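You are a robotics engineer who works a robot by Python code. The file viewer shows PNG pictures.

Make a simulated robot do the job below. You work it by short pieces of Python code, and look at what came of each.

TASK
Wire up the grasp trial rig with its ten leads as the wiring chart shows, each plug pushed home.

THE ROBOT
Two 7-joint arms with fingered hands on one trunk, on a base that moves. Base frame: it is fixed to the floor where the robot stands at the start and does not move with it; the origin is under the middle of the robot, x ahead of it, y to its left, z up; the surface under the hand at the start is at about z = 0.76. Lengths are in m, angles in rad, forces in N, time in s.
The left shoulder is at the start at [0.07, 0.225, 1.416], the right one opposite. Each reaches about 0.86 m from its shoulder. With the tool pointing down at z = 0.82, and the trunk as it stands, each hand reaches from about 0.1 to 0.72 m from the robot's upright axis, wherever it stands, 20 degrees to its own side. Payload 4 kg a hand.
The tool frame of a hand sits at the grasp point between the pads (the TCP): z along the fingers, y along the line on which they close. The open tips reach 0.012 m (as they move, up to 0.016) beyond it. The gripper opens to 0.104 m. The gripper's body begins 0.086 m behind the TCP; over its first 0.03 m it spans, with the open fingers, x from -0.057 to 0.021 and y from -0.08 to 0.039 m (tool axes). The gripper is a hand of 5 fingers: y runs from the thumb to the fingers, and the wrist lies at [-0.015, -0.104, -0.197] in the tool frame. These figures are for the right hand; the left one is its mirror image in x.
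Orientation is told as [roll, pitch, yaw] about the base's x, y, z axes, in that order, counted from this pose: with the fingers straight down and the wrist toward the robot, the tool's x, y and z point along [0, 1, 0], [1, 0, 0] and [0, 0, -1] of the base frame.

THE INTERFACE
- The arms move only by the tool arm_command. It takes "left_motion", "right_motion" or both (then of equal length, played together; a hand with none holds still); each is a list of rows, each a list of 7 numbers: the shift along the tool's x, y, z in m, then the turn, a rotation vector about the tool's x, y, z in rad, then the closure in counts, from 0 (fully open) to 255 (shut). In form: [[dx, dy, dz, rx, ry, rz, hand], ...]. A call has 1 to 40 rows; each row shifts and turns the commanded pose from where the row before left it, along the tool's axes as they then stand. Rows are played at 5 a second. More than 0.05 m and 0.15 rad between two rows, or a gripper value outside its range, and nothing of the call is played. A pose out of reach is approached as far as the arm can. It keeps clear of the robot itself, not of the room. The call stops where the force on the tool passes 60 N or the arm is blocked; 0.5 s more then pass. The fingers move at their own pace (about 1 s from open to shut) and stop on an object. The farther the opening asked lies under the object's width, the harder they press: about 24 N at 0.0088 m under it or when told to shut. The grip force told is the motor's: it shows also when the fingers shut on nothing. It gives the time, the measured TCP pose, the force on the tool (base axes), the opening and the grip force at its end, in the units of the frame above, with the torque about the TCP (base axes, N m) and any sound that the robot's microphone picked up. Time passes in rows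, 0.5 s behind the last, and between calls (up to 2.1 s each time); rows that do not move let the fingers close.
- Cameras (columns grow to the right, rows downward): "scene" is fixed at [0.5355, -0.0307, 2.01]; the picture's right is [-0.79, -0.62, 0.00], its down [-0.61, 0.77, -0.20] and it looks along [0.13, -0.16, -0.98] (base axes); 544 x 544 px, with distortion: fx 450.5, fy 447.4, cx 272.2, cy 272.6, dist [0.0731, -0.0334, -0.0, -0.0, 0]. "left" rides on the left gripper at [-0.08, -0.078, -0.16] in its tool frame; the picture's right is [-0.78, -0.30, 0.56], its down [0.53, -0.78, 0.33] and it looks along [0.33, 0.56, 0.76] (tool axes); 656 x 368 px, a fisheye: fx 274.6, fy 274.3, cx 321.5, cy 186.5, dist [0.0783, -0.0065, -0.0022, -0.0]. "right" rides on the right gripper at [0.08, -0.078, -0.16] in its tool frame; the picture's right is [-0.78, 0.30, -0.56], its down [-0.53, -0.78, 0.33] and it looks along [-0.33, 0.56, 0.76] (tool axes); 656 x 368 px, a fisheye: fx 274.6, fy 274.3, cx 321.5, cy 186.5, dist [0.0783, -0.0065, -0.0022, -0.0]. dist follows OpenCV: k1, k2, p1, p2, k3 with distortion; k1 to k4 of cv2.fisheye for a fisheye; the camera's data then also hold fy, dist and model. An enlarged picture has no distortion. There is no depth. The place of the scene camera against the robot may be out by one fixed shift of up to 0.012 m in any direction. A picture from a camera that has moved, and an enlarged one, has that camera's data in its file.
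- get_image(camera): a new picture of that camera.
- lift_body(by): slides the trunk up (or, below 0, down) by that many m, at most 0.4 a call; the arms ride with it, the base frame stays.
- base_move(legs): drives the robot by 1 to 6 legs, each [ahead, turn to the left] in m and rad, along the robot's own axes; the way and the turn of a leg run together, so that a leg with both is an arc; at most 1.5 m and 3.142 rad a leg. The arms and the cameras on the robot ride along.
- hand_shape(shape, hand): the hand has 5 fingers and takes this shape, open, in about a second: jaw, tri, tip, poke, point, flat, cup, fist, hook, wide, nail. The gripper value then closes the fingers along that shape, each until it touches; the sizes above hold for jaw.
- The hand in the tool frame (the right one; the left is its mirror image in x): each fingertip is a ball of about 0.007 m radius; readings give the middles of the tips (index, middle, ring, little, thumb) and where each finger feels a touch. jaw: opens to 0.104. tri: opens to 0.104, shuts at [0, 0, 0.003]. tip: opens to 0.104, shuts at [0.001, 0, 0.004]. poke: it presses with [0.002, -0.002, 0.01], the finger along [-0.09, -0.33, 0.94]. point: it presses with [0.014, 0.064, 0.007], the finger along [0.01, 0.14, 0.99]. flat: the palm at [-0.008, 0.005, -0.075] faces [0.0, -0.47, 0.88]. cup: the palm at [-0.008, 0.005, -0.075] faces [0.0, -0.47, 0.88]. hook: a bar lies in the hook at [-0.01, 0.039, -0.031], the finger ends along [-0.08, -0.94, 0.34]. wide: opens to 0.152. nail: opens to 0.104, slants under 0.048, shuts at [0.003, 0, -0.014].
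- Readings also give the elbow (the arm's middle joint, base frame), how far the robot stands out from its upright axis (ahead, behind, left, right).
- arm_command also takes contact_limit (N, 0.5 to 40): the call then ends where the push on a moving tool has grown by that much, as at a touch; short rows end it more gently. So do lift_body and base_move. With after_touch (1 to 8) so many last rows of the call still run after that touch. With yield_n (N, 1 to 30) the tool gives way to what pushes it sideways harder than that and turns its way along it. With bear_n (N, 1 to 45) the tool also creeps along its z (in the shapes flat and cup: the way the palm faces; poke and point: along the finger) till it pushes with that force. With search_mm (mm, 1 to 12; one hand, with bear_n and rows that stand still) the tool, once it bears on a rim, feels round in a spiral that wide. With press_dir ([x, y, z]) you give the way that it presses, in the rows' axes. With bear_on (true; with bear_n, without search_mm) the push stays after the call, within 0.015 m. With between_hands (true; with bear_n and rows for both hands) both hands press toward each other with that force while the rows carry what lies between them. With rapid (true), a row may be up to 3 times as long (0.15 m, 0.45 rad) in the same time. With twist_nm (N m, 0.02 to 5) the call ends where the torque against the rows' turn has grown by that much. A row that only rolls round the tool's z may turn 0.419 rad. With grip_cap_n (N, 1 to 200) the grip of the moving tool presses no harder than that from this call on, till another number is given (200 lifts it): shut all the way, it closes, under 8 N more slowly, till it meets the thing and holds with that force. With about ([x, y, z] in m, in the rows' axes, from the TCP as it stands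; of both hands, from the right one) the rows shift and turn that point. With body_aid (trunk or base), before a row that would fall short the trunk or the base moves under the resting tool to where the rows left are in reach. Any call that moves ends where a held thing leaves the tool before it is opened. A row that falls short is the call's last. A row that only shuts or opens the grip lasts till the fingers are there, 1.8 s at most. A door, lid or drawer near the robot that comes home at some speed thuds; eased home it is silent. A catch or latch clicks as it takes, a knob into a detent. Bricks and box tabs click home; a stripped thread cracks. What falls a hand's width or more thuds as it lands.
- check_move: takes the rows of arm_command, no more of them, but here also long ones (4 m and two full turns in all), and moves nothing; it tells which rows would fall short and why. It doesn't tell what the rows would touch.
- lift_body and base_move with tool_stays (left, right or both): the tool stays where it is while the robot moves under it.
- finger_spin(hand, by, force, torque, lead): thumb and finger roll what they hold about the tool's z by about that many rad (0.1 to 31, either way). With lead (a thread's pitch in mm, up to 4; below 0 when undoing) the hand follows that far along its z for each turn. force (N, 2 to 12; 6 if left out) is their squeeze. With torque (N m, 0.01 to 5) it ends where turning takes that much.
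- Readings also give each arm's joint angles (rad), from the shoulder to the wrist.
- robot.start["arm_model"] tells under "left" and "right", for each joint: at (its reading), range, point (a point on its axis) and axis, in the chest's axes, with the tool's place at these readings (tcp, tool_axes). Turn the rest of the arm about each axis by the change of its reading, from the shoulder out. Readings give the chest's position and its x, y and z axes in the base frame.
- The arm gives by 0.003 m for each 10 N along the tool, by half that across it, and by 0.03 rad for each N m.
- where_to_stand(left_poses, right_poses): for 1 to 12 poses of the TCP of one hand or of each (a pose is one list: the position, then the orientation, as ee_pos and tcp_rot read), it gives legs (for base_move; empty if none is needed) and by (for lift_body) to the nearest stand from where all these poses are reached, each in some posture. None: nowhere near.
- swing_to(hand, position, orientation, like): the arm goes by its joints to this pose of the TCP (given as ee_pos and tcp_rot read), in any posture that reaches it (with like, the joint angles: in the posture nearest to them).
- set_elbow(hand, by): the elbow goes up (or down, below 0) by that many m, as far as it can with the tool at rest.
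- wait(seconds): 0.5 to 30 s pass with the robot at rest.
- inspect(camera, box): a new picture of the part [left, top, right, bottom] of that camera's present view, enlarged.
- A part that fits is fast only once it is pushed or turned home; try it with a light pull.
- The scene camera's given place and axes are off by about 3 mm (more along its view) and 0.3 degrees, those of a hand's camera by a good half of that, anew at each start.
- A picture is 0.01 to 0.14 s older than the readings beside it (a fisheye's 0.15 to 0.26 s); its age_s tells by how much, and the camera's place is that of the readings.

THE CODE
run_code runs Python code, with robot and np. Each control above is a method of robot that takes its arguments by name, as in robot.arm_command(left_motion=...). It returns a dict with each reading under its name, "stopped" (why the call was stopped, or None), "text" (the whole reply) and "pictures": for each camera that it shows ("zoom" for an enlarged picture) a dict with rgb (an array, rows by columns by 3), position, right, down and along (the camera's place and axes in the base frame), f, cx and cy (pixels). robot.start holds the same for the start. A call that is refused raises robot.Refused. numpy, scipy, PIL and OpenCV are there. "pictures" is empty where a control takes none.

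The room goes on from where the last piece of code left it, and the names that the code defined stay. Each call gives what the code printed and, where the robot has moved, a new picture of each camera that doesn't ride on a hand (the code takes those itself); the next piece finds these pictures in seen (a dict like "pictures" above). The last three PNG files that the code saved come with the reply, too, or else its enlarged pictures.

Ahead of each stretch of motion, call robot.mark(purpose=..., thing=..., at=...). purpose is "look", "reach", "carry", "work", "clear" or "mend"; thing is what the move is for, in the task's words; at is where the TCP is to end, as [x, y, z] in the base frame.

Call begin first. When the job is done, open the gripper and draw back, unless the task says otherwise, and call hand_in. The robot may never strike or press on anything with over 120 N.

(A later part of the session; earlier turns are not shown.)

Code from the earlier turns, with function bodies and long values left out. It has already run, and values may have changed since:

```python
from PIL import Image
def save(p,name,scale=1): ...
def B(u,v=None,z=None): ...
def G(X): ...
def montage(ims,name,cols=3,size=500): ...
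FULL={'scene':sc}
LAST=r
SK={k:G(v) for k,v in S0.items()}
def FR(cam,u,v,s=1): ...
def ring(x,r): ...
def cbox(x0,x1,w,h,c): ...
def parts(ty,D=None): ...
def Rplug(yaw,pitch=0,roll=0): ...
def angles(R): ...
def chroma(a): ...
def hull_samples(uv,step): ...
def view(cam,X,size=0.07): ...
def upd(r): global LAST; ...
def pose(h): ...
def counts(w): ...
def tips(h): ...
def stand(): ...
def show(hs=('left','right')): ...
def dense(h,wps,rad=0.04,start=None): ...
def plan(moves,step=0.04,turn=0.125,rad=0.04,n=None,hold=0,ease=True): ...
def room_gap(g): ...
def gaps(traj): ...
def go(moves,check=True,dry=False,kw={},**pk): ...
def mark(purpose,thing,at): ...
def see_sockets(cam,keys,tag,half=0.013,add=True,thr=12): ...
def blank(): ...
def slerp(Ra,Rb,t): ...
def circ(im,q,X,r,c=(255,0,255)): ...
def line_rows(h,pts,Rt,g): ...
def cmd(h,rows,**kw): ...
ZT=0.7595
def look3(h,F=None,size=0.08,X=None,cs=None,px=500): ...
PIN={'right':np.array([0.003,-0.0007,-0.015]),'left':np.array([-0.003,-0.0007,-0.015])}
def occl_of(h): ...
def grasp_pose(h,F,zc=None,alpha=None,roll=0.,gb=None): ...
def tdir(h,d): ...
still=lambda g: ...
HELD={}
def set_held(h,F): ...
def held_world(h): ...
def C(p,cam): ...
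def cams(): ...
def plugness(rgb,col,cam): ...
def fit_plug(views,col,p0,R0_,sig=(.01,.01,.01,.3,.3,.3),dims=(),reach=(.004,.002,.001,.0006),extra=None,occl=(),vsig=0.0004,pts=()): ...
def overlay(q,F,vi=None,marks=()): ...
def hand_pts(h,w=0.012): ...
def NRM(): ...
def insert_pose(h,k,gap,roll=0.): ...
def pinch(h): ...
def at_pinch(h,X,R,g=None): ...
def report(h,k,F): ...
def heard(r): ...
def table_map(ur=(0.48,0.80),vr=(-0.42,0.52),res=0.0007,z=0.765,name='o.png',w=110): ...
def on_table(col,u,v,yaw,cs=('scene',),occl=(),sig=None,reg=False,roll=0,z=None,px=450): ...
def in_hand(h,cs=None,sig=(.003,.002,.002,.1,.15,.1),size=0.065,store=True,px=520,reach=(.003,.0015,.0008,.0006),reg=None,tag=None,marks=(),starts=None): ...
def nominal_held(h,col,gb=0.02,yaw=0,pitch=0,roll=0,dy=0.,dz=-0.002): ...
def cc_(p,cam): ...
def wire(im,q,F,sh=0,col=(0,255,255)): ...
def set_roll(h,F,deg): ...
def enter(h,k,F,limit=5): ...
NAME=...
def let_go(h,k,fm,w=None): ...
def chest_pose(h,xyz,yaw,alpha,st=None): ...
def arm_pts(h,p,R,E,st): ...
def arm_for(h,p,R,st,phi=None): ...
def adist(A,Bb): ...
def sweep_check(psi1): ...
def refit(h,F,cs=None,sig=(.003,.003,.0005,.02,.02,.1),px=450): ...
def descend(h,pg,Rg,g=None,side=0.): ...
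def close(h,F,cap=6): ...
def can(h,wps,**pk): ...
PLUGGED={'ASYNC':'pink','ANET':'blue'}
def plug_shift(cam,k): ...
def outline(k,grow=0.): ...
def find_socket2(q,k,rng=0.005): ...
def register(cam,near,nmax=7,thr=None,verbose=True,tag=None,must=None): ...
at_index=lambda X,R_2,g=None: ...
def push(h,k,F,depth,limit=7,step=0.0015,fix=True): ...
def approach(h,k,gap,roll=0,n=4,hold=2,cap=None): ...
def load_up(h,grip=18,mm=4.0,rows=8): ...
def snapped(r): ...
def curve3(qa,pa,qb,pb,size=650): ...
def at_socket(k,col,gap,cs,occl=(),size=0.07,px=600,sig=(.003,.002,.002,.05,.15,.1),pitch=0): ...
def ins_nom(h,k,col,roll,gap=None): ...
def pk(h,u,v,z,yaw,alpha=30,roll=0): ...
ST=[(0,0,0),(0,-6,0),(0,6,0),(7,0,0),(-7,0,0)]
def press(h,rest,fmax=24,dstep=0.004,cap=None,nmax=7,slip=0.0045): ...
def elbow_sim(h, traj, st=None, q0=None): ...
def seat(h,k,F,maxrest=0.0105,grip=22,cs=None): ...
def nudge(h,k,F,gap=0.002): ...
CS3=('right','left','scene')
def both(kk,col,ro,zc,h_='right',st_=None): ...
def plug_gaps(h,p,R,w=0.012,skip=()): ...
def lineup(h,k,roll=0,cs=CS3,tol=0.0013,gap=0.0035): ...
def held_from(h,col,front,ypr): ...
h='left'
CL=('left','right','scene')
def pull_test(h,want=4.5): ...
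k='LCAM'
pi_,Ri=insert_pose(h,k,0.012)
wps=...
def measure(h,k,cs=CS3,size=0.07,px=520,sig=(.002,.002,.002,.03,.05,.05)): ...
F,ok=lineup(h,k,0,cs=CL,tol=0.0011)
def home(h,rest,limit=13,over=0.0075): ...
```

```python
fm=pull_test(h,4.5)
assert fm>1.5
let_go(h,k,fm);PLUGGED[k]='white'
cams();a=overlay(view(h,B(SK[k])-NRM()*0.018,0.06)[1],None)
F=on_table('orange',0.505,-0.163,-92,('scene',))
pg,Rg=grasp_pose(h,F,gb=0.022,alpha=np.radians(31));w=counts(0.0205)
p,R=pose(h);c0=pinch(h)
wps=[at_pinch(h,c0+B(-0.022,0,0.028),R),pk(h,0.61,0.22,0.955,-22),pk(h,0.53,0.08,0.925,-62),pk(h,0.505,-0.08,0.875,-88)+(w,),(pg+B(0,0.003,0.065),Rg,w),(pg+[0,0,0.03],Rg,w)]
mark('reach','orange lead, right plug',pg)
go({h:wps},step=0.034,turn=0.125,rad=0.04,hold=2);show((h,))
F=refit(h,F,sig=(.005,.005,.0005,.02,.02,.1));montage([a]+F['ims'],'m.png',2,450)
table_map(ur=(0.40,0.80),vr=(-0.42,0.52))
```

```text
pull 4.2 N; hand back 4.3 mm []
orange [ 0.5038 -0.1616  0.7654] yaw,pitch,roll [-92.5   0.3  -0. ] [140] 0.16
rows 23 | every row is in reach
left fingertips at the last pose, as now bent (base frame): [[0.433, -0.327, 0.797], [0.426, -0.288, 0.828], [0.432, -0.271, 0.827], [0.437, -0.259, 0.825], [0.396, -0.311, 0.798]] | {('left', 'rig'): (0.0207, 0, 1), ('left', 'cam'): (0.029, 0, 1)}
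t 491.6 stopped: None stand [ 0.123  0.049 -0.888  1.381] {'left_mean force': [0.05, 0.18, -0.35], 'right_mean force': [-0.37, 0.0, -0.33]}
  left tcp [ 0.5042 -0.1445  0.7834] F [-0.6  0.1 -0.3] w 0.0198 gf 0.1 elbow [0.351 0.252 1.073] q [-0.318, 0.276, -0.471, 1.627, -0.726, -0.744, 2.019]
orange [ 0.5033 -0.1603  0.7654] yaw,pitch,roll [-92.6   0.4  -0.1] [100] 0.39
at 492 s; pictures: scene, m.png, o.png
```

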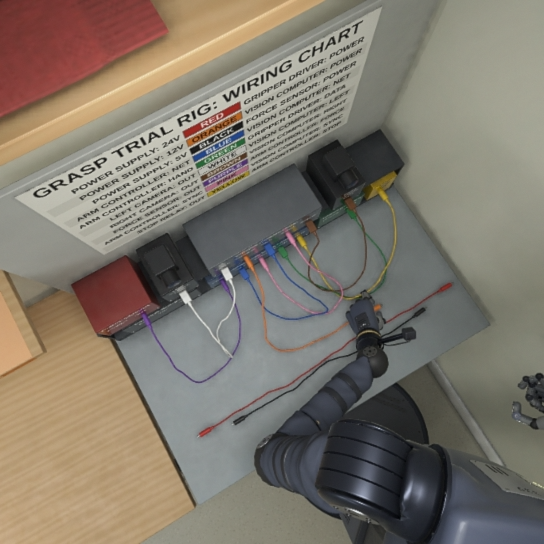

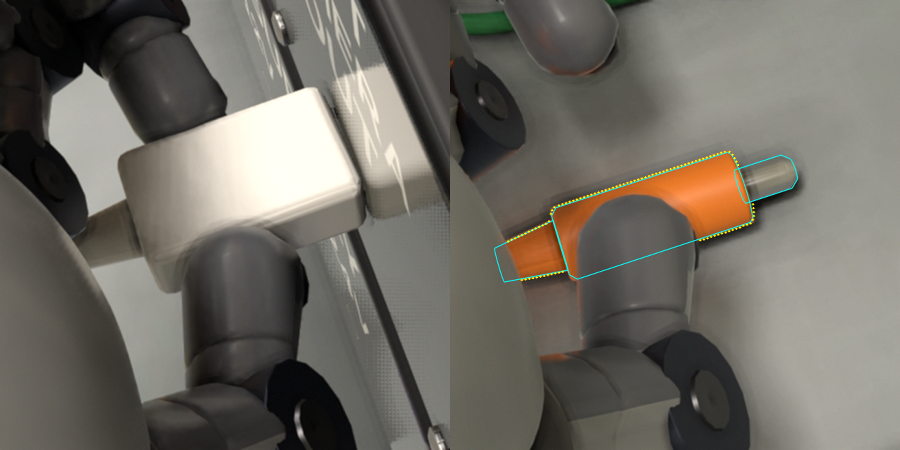

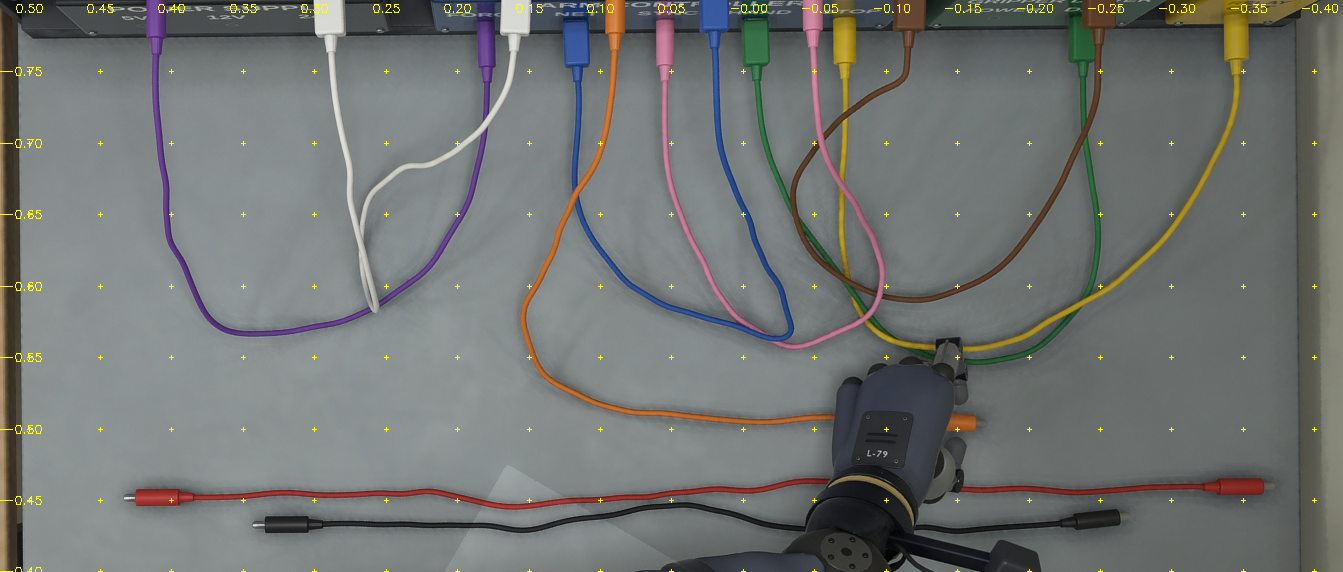

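```python
pg,Rg=grasp_pose(h,F,gb=0.0215,alpha=np.radians(31),zc=ZT+0.0085)
hgt=descend(h,pg,Rg)
assert hgt<0.0115
ok=close(h,F,6);print(ok);assert ok
F2=in_hand(h,cs=CL,sig=(.003,.003,.002,.07,.1,.1),px=450)
k='PS12';st=stand()
for ro in(0,-0.15,-0.3,-0.45):
    x=ins_nom(h,k,'orange',ro);print(ro,plug_gaps(h,*x),gaps({h:[x+(225,)]}),both(k,'orange',ro,1.38,'left'))
roll=-0.25
nominal_held(h,'orange',0.024,-1,7,0,dy=-0.002,dz=-0.002)
pi_,Ri=insert_pose(h,k,0.012,roll);p,R=pose(h);c0=pinch(h);ci=pi_+Ri@PIN[h]
wps=[at_pinch(h,c0+B(0,0.002,0.026),R,255),pk(h,0.495,-0.02,0.895,-76),pk(h,0.525,0.17,0.92,-42),pk(h,0.57,0.31,0.885,-10,30,-0.15),at_pinch(h,ci+B(-0.055,-0.015,0.012),Ri),(pi_,Ri)]
rows,traj=go({h:wps},step=0.024,turn=0.10,rad=0.04,hold=2,dry=True)
```

```text
down: tips above table [8.8 9.1] F [ 0.2 -0.2  0.3] True [[0.0033, 0.0213, -0.0062], None, None, None, [0.0019, -0.0205, -0.0061]]
closed: sep 22.3 gf 3.1 [[-0.0037, 0.0094, -0.0143], [-0.003, -0.0129, -0.0153]] [[-0.0045, 0.0042, -0.0132], None, None, None, [-0.0006, -0.0089, -0.013]]
True
in hand: front rel. pinch [23.   0.6  0.6] yaw,pitch,roll [1.8 3.9 0.6] [116, 99, 62] 0.44 sd [0.24 0.31 0.5 ] [3.7 0.3 0.2]
0 {'FOUT': (0.0189, 34)} {('left', 'rig'): (0.0102, 0, 21), ('left', 'cam'): (0.0163, 0, 21)} 0.67
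-0.15 {'FOUT': (0.0162, 35)} {('left', 'rig'): (0.0143, 0, 2), ('left', 'cam'): (0.0166, 0, 21)} 0.65
-0.3 {'FOUT': (0.0113, 35)} {('left', 'rig'): (0.0143, 0, 2), ('left', 'cam'): (0.0244, 0, 24)} 0.63
-0.45 {'FOUT': (0.0087, 15)} {('left', 'rig'): (0.0143, 0, 2)} 0.63
rows 33 | every row is in reach
left fingertips at the last pose, as now bent (base frame): [[0.809, 0.062, 0.819], [0.78, 0.065, 0.846], [0.762, 0.069, 0.847], [0.75, 0.072, 0.848], [0.8, 0.042, 0.825]] | {('left', 'table'): (0.0093, 0, 1)}
at 496 s; pictures: scene, m.png
```

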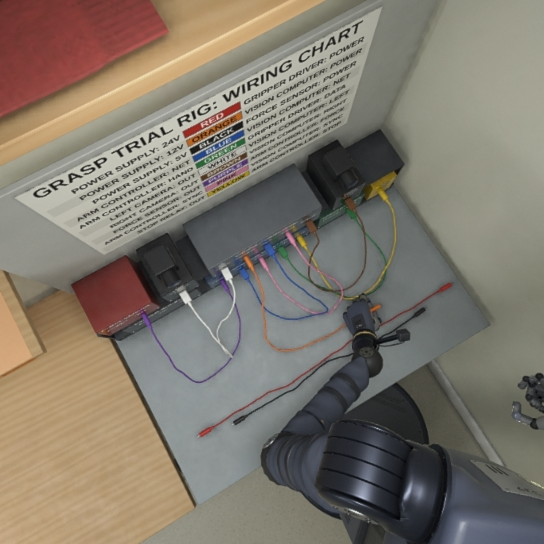

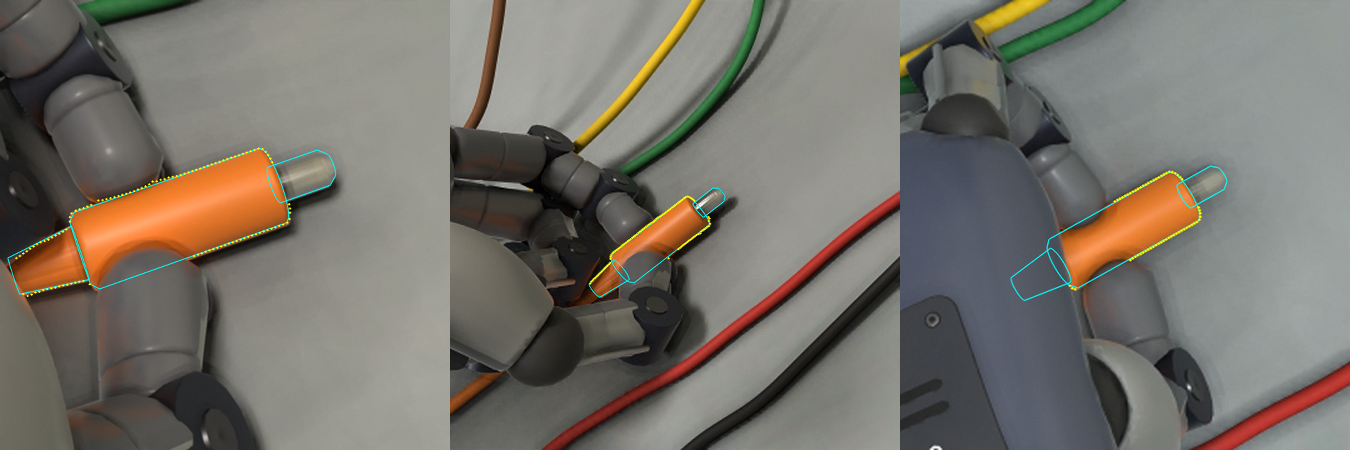

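```python
wps[3]=pk(h,0.57,0.30,0.885,-10,30,-0.15);wps[4]=at_pinch(h,ci+B(-0.04,-0.03,0.008),Ri)
mark('carry','orange lead, right plug to '+NAME[k],pi_)
go({h:wps},step=0.024,turn=0.10,rad=0.035,hold=2);show((h,))
F=in_hand(h,cs=CL,reg=B(SK[k]),size=0.08,marks=[B(SK[k])],sig=(.003,.003,.002,.15,.12,.12),starts=ST,px=600)
report(h,k,F);save(FULL['left'],'l.png',1.5)
```

```text
rows 33 | every row is in reach
left fingertips at the last pose, as now bent (base frame): [[0.808, 0.061, 0.819], [0.78, 0.065, 0.846], [0.762, 0.068, 0.847], [0.75, 0.072, 0.848], [0.8, 0.042, 0.825]] | {('left', 'table'): (0.0092, 0, 1)}
t 502.4 stopped: None stand [ 0.123  0.049 -0.888  1.381] {'left_mean force': [0.08, 0.08, -0.33], 'left_touch': [[-0.0033, 0.0043, -0.0119], None, None, None, [-0.0021, -0.0073, -0.0136]], 'right_mean force': [-0.15, -0.39, 0.08]}
  left tcp [0.7287 0.3505 0.8082] F [ 0.3 -0.1  0.1] w 0.0073 gf 2.8 elbow [0.354 0.351 1.125] q [-0.618, 0.412, 0.569, 1.477, 0.045, -1.016, 2.402]
left 3; right 4; scene 4; in hand: front rel. pinch [22.7 -2.8 -2.3] yaw,pitch,roll [0.1 4.6 3.7] [103, 34, 56] 0.37 sd [0.28 0.36 0.44] [5.4 0.5 0.2]
tip rel. socket (in,left,up) mm [-15.21   0.46  -0.67] front gap 24.2 yaw,pitch,roll deg [  0.9  -2.4 -10.1]
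at 502 s; pictures: scene, m.png, l.png
```

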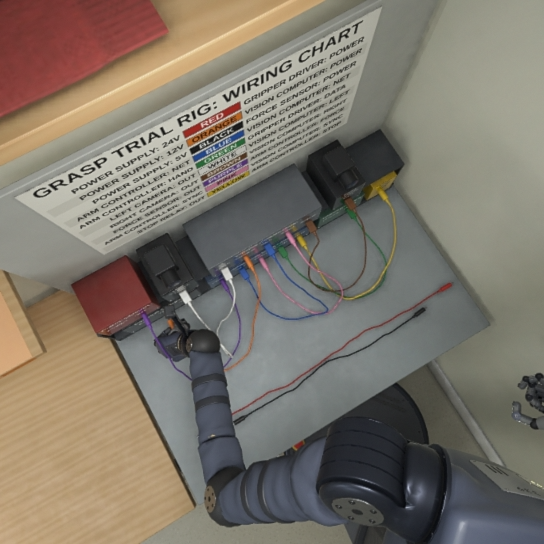

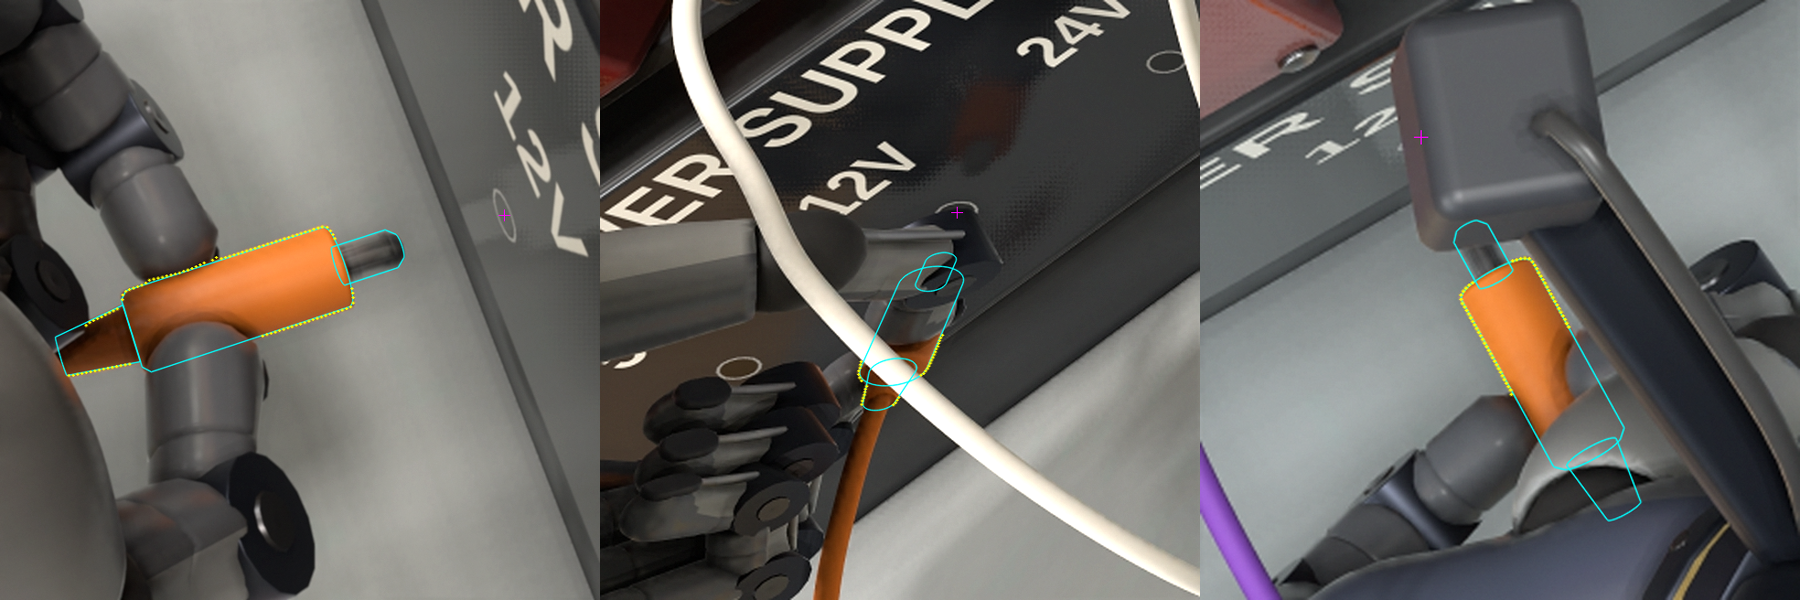

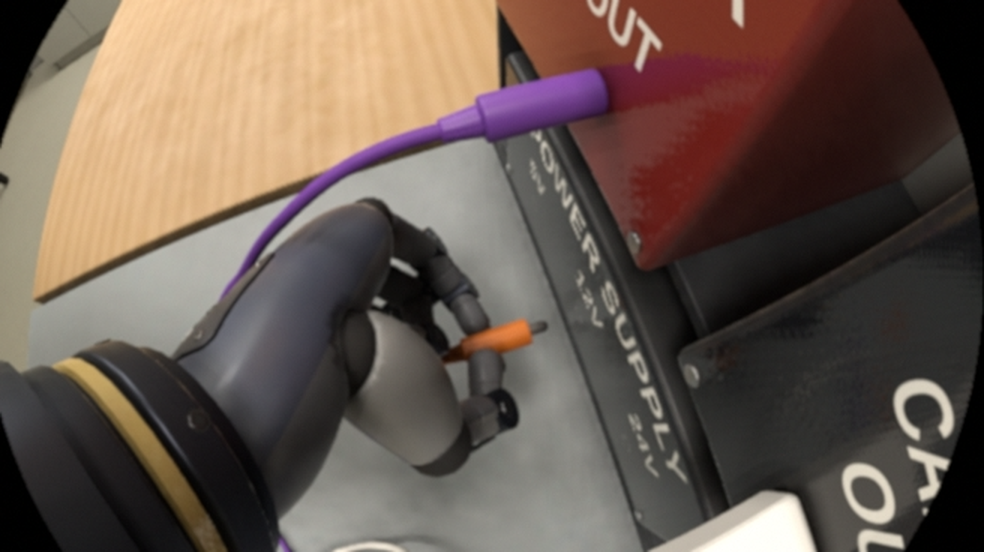

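```python
roll=-0.12
F,ok=lineup(h,k,roll,cs=CL,tol=0.0012);print(ok);show((h,))
if ok and F['rms']<0.5:
    a=F['ims'];sn=seat(h,k,F,maxrest=0.0075,grip=18,cs=CL);b=np.array(Image.open('m.png').convert('RGB'))
    montage(a+[b[:,i*480:(i+1)*480] for i in range(3)],'m.png',3,420)
```

```text
gaps at home {('left', 'rig'): (0.0152, 0, 2), ('left', 'cam'): (0.0246, 0, 21)}
left 3; right 2; scene 4; in hand: front rel. pinch [22.6 -2.6 -2.6] yaw,pitch,roll [0.3 4.5 3.9] [107, 35, 69] 0.37 sd [0.28 0.31 0.45] [4.3 0.6 0.2]
tip rel. socket (in,left,up) mm [-2.89  0.04 -0.73] front gap 11.89 yaw,pitch,roll deg [-0.1 -0.1 -3.1]
True
t 503.6 stopped: None stand [ 0.123  0.049 -0.888  1.381] {'left_mean force': [-0.17, -0.04, -0.49], 'left_touch': [[-0.0033, 0.0039, -0.0123], None, None, None, [-0.0017, -0.0064, -0.0131]], 'right_mean force': [0.36, 0.12, 0.07]}
  left tcp [0.7416 0.3517 0.8075] F [0.4 0.4 0.1] w 0.0073 gf 3.5 elbow [0.361 0.338 1.12 ] q [-0.565, 0.415, 0.513, 1.433, -0.136, -1.031, 2.477]
moved 8.8 mm; []
front gap now about 3.1 F [-2.6  1.4 -0.5] False
load: moved 0.6 F [-5.9 -0.1  0.9] gf 17.7 []
home: moved 9.1 of 2.5 F [-9.7  0.2  1.2] gf 18.1 ['heard: snap'] stopped False
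snap True
at 509 s; pictures: scene, m.png
```

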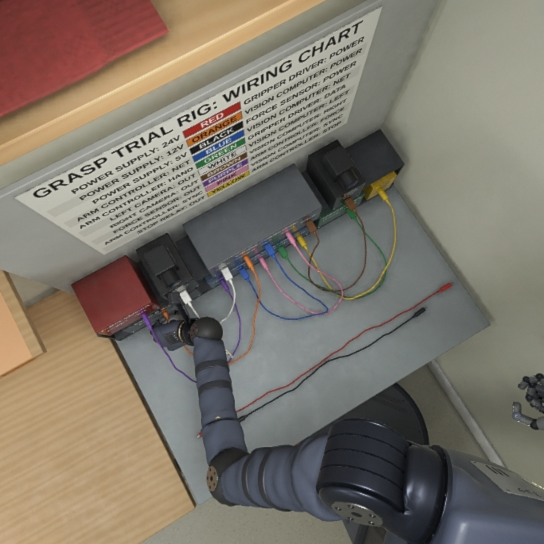

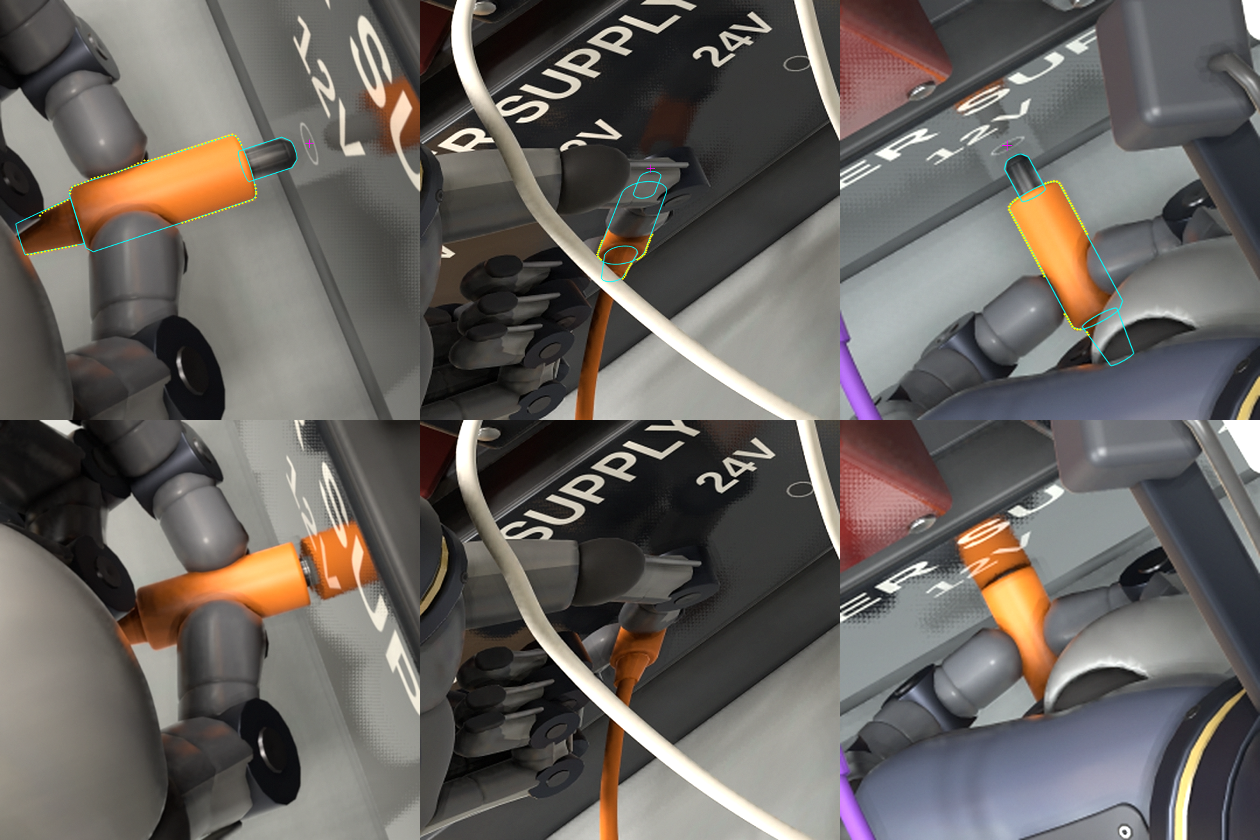

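```python
def firm(h,k,mm=3.0):
    n=NRM();p,R=pose(h)
    r=cmd(h,line_rows(h,[p+n*mm*1e-3*x for x in(0.5,1,1,1)],R,255));print('firm',round((pose(h)[0]-p)@n*1000,1),G(r[h+'_mean force']).round(1),heard(r))
firm(h,k)
cams();a=[overlay(view(c,B(SK[k])-NRM()*0.014,0.05)[1],None) for c in(h,'scene')]
fm=pull_test(h,4)
cams();a+=[overlay(view(c,B(SK[k])-NRM()*0.014,0.05)[1],None) for c in(h,'scene')];montage(a,'m.png',4,450)
```

```text
firm 0.2 [-14.2  -2.8   1.2] []
pull 2.7 N; hand back 3.8 mm []
at 511 s; pictures: scene, m.png
```

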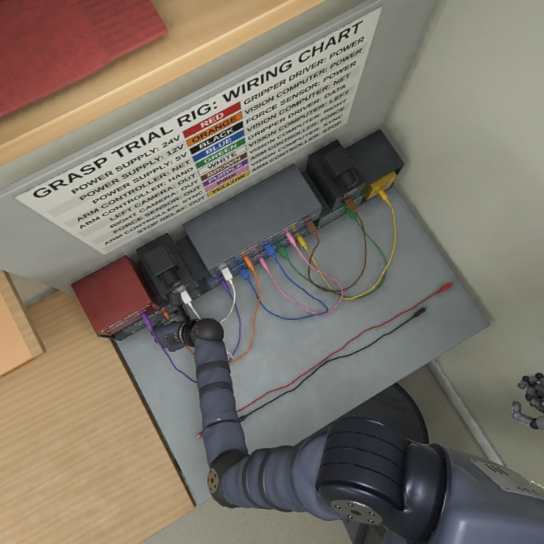

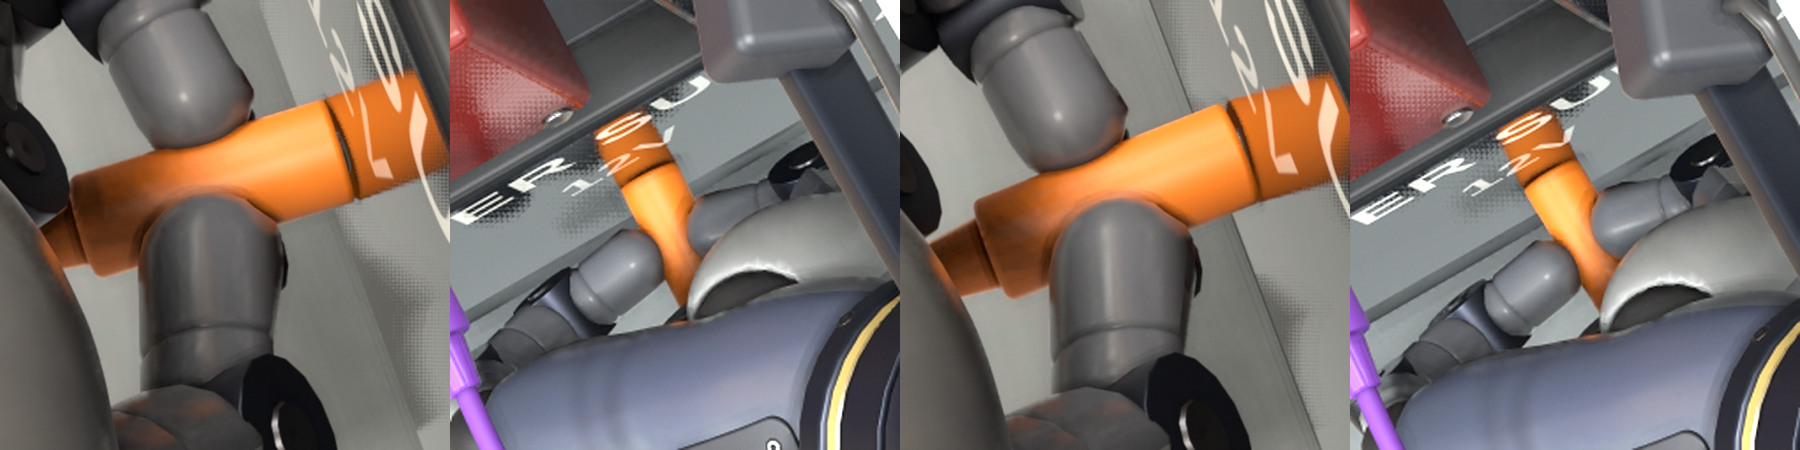

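```python
let_go(h,k,fm);PLUGGED[k]='orange'
cams();F=on_table('red',0.46,-0.364,-90,('scene',))
pg,Rg=grasp_pose(h,F,gb=0.022,alpha=np.radians(32));w=counts(0.0205)
p,R=pose(h);c0=pinch(h)
wps=[at_pinch(h,c0+B(-0.026,-0.002,0.018),R),pk(h,0.64,0.32,0.88,-3,30,-0.1),pk(h,0.535,0.25,0.915,-35),pk(h,0.49,0.05,0.90,-72),pk(h,0.465,-0.25,0.86,-89)+(w,),(pg+B(0,0.003,0.06),Rg,w),(pg+[0,0,0.03],Rg,w)]
print(adist(arm_for(h,pg,Rg,stand())[0],arm_pts('right',*pose('right'),np.array(LAST['right_elbow']),stand())))
mark('reach','red lead, right plug',pg)
go({h:wps},step=0.036,turn=0.125,rad=0.04,hold=2);show((h,))
F=refit(h,F,sig=(.005,.005,.0005,.02,.02,.1))
table_map(ur=(0.40,0.80),vr=(-0.42,0.52))
```

```text
red [ 0.4596 -0.3622  0.7653] yaw,pitch,roll [-89.5   0.2  -0.1] [137] 0.21
0.11195746673387251
rows 30 | every row is in reach
left fingertips at the last pose, as now bent (base frame): [[0.312, -0.498, 0.799], [0.307, -0.46, 0.832], [0.312, -0.442, 0.828], [0.316, -0.429, 0.826], [0.28, -0.485, 0.801]] | {('left', 'rig'): (0.0221, 0, 2)}
t 518.6 stopped: None stand [ 0.122  0.05  -0.888  1.381] {'left_mean force': [0.16, 0.17, -0.12], 'right_mean force': [-0.18, 0.17, 0.19]}
  left tcp [ 0.4609 -0.3474  0.7857] F [-0.6  1.2  0.4] w 0.0209 gf 0.0 elbow [0.378 0.057 1.063] q [0.227, -0.024, -0.833, 1.073, -0.716, -0.981, 2.278]
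red [ 0.459  -0.3616  0.7654] yaw,pitch,roll [-89.3  -0.1   0. ] [67] 0.37
at 519 s; pictures: scene, m.png, o.png
```

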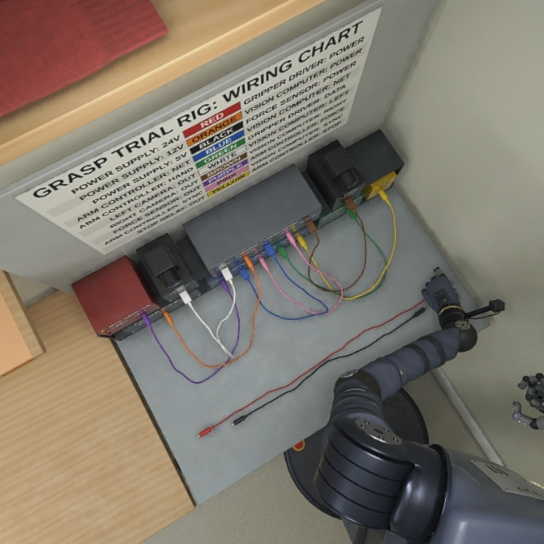

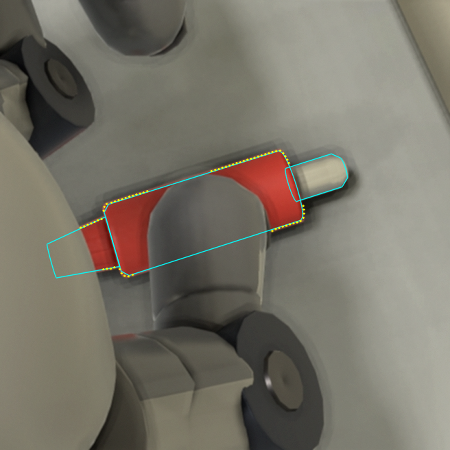

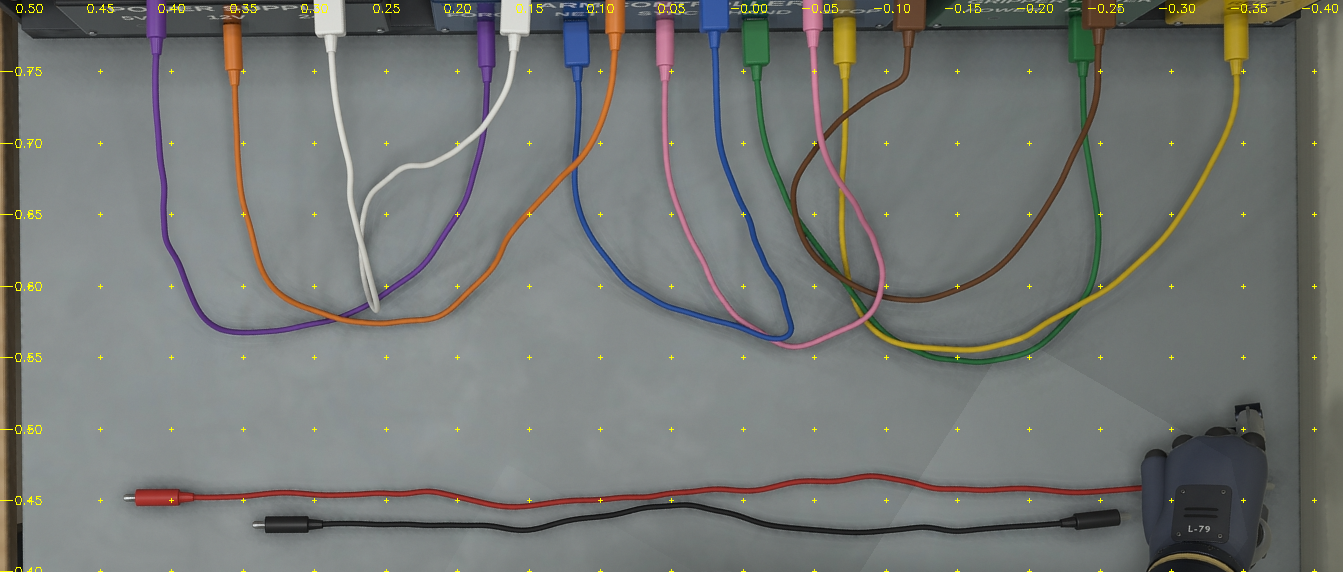

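```python
pg,Rg=grasp_pose(h,F,gb=0.0215,alpha=np.radians(32),zc=ZT+0.0085)
hgt=descend(h,pg,Rg)
assert hgt<0.0115
ok=close(h,F,6);print(ok);assert ok
F2=in_hand(h,cs=CL,sig=(.003,.003,.002,.07,.1,.1),px=450)
k='GPOW';st=stand()
for ro in(0,-0.15,-0.3,-0.45,-0.6):
    x=ins_nom(h,k,'red',ro);print(ro,plug_gaps(h,*x),gaps({h:[x+(225,)]}),both(k,'red',ro,1.38,'left'))
roll=-0.4
nominal_held(h,'red',0.024,-1,6,0,dy=-0.002,dz=-0.002)
pi_,Ri=insert_pose(h,k,0.012,roll);p,R=pose(h);c0=pinch(h);ci=pi_+Ri@PIN[h]
wps=[at_pinch(h,c0+B(0,0.002,0.026),R,255),pk(h,0.55,-0.305,0.885,-70),pk(h,0.61,-0.21,0.925,-38,30,-0.15),pk(h,0.645,-0.125,0.885,-12,30,-0.35),at_pinch(h,ci+B(-0.025,0.036,0.012),Ri),(pi_,Ri)]
rows,traj=go({h:wps},step=0.022,turn=0.10,rad=0.035,hold=2,dry=True)
```

```text
down: tips above table [9.4 9.5] F [-0.2 -0.3  0. ] True [[0.0038, 0.0206, -0.0084], None, None, None, None]
closed: sep 22.2 gf 6.0 [[-0.004, 0.0093, -0.014], [-0.0033, -0.0129, -0.0159]] [[-0.0025, 0.0058, -0.0134], None, [0.0332, 0.0236, -0.0284], None, [-0.001, -0.0101, -0.0114]]
True
in hand: front rel. pinch [19.2 -0.8  0.4] yaw,pitch,roll [-1.   4.8 -0.4] [90, 33, 43] 0.37 sd [0.27 0.32 0.55] [3.9 0.8 0.4]
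0 {'GDATA': (0.0091, 12), 'RCAM': (0.007, 15)} {('left', 'rig'): (0.0102, 0, 21), ('left', 'cam'): (0.0188, 0, 21)} -1.0
-0.15 {'GDATA': (0.0128, 12), 'RCAM': (0.0078, 33)} {('left', 'rig'): (0.0143, 0, 2), ('left', 'cam'): (0.0118, 0, 21)} 0.06
-0.3 {'GDATA': (0.0174, 12), 'RCAM': (0.0117, 32)} {('left', 'rig'): (0.0143, 0, 2), ('left', 'cam'): (0.012, 0, 21)} 0.24
-0.45 {'RCAM': (0.0166, 14)} {('left', 'rig'): (0.0143, 0, 2), ('left', 'cam'): (0.0169, 0, 23)} 0.32
-0.6 {} {('left', 'rig'): (0.0143, 0, 2)} 0.33
rows 27 | every row is in reach
left fingertips at the last pose, as now bent (base frame): [[0.622, -0.414, 0.815], [0.596, -0.405, 0.844], [0.577, -0.403, 0.844], [0.564, -0.4, 0.845], [0.613, -0.432, 0.825]] | {('left', 'table'): (0.0086, 0, 1)}
at 523 s; pictures: scene, m.png
```

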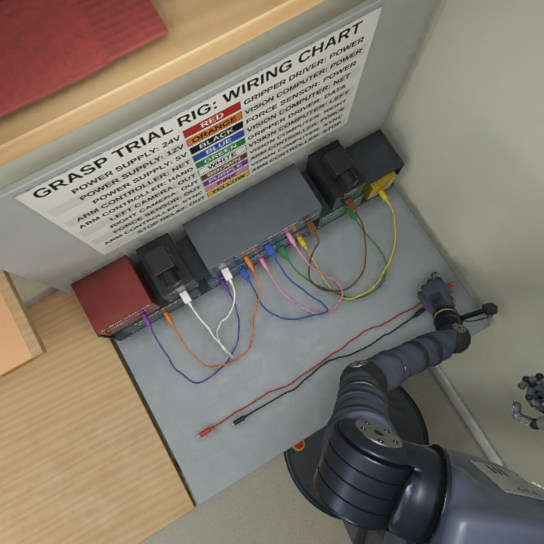

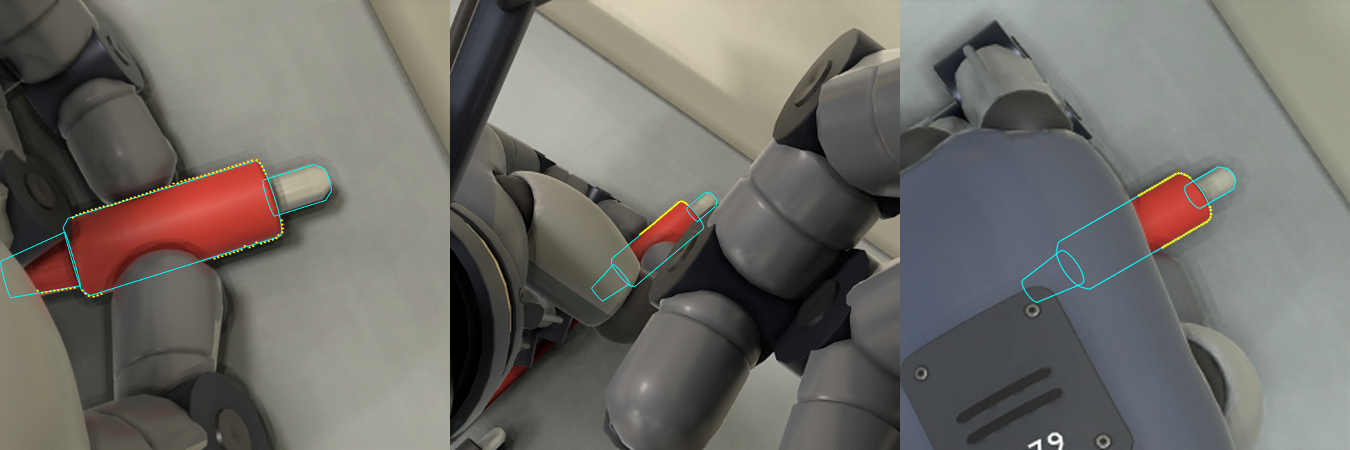

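```python
roll=-0.48
nominal_held(h,'red',0.021,-1,6.5,0,dy=-0.002,dz=-0.002)
pi_,Ri=insert_pose(h,k,0.012,roll);ci=pi_+Ri@PIN[h]
wps[-2]=at_pinch(h,ci+B(-0.025,0.034,0.012),Ri);wps[-1]=(pi_,Ri)
mark('carry','red lead, right plug to '+NAME[k],pi_)
go({h:wps},step=0.022,turn=0.10,rad=0.035,hold=2);show((h,))
F=in_hand(h,cs=CL,reg=B(SK[k]),size=0.08,marks=[B(SK[k])],sig=(.003,.003,.002,.15,.12,.12),starts=ST,px=600)
report(h,k,F);save(FULL['left'],'l.png',1.5)
```

```text
rows 28 | every row is in reach
left fingertips at the last pose, as now bent (base frame): [[0.625, -0.415, 0.814], [0.599, -0.405, 0.843], [0.58, -0.402, 0.844], [0.568, -0.399, 0.845], [0.616, -0.433, 0.826]] | {('left', 'table'): (0.0083, 0, 1)}
t 528.5 stopped: None stand [ 0.122  0.05  -0.888  1.381] {'left_mean force': [-0.14, -0.04, -0.39], 'left_touch': [[-0.0029, 0.0041, -0.0124], None, None, None, [-0.0018, -0.0067, -0.0131]], 'right_mean force': [0.23, 0.55, -0.12]}
  left tcp [ 0.7378 -0.1638  0.8058] F [-0.1  0.4 -0.4] w 0.0069 gf 3.6 elbow [0.45  0.055 1.08 ] q [0.353, 0.096, -0.089, 1.038, -0.332, -1.358, 2.875]
left 1; right 4; scene 3; in hand: front rel. pinch [20.9 -3.8 -1. ] yaw,pitch,roll [-4.4  7.5 -1.5] [97, 28, 60] 0.35 sd [0.31 0.26 0.41] [5.  0.6 0.3]
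tip rel. socket (in,left,up) mm [-12.68  -1.82  -0.39] front gap 21.66 yaw,pitch,roll deg [ -2.2   2.6 -29.3]
at 529 s; pictures: scene, m.png, l.png
```

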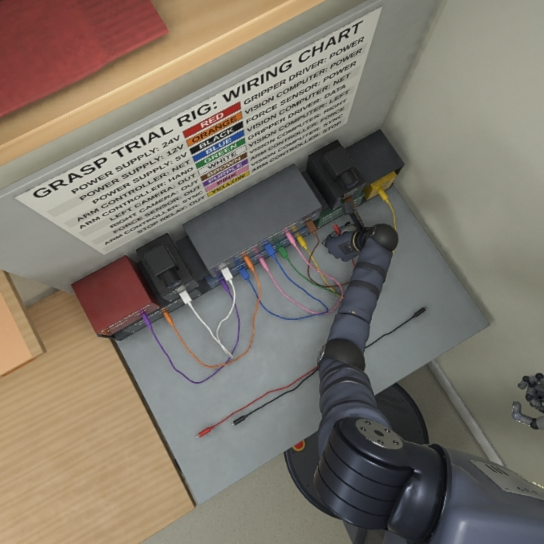

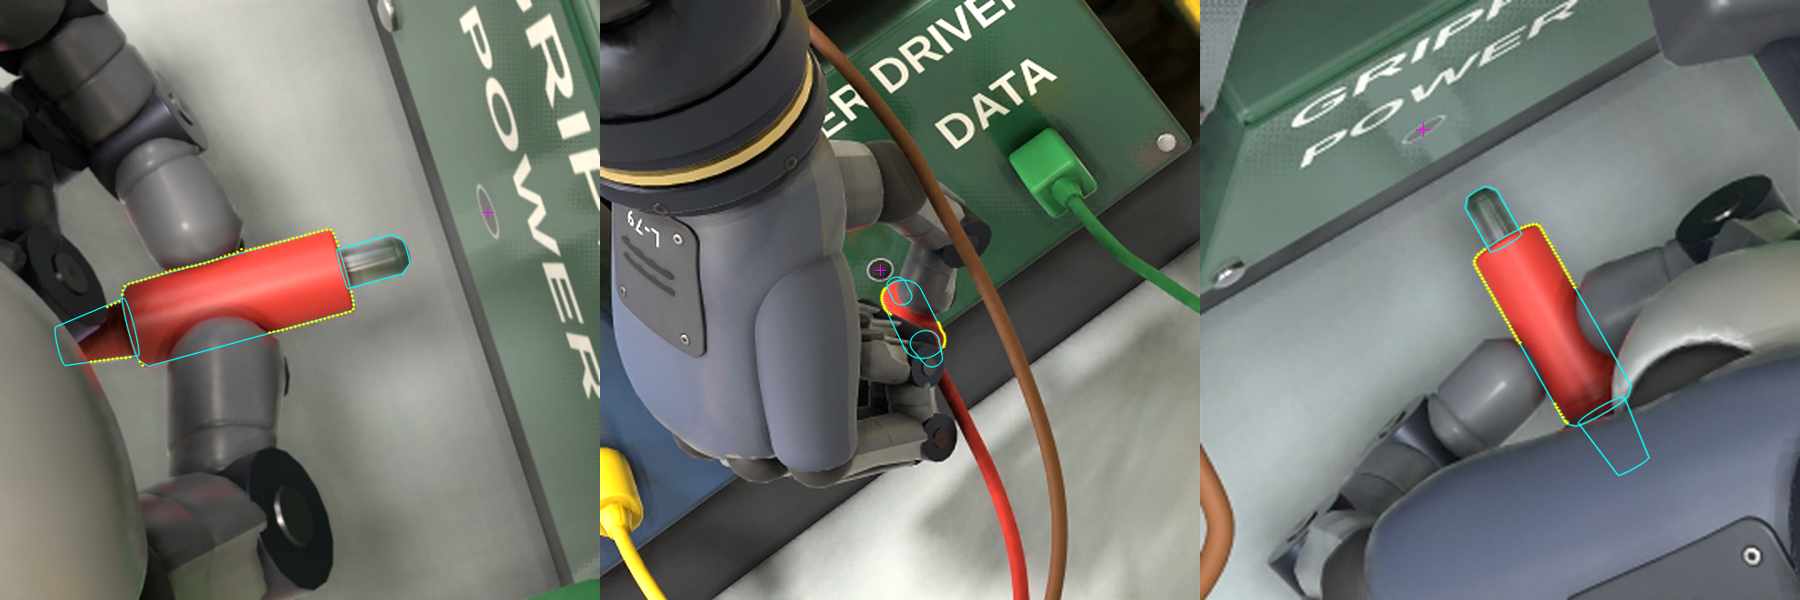

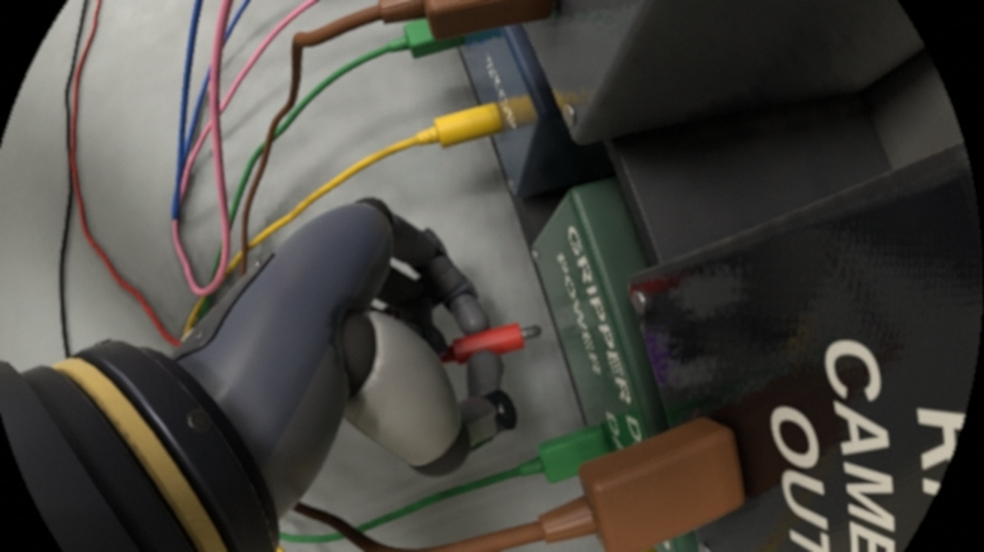

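```python
def home(h,rest,limit=14,over=0.009):
    n=NRM();p,R=pose(h);ds=np.arange(1,int(np.ceil((rest+over)/0.0015))+1)*0.0015;ds=np.r_[ds,ds[-1],ds[-1]]
    r=cmd(h,line_rows(h,[p+n*d for d in ds],R,255),contact_limit=limit)
    print('home: moved',round((pose(h)[0]-p)@n*1000,1),'of',round(rest*1000,1),'F',G(r[h+'_force']).round(1),'gf',r[h+'_grip_force'],heard(r),'stopped',r['stopped'] is not None);return r
F,ok=lineup(h,k,roll,cs=CL,tol=0.0012);print(ok);show((h,))
if ok and F['rms']<0.5:
    a=F['ims'];sn=seat(h,k,F,maxrest=0.0075,grip=18,cs=CL);b=np.array(Image.open('m.png').convert('RGB'))
    montage(a+[b[:,i*480:(i+1)*480] for i in range(3)],'m.png',3,420)
```

```text
gaps at home {('left', 'rig'): (0.0128, 0, 1), ('left', 'cam'): (0.0105, 0, 24)}
left 1; right 4; scene 3; in hand: front rel. pinch [19.8 -2.9 -0.4] yaw,pitch,roll [-4.8  8.2 -1.8] [91, 24, 48] 0.34 sd [0.3  0.28 0.39] [4.1 0.6 0.3]
tip rel. socket (in,left,up) mm [-3.3  -0.32 -0.71] front gap 12.3 yaw,pitch,roll deg [ -0.2   0.6 -30. ]
True
t 529.8 stopped: None stand [ 0.122  0.05  -0.888  1.381] {'left_mean force': [0.39, 0.15, -0.7], 'left_touch': [[-0.0022, 0.0037, -0.0124], None, None, None, [-0.0016, -0.0074, -0.0138]], 'right_mean force': [-0.37, -0.13, -0.11]}
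  left tcp [ 0.7477 -0.1643  0.8064] F [ 0.1 -0.2 -1.1] w 0.0069 gf 2.8 elbow [0.457 0.043 1.087] q [0.398, 0.099, -0.054, 0.988, -0.295, -1.374, 2.857]
moved 6.4 mm; []
front gap now about 5.9 F [-2.4  0.3 -0.3] True
load: moved 2.4 F [-4.1  0.4 -0.9] gf 17.9 []
home: moved 8.9 of 3.4 F [-12.6   0.   -0.6] gf 18.2 ['heard: snap'] stopped False
snap True
at 536 s; pictures: scene, m.png
```

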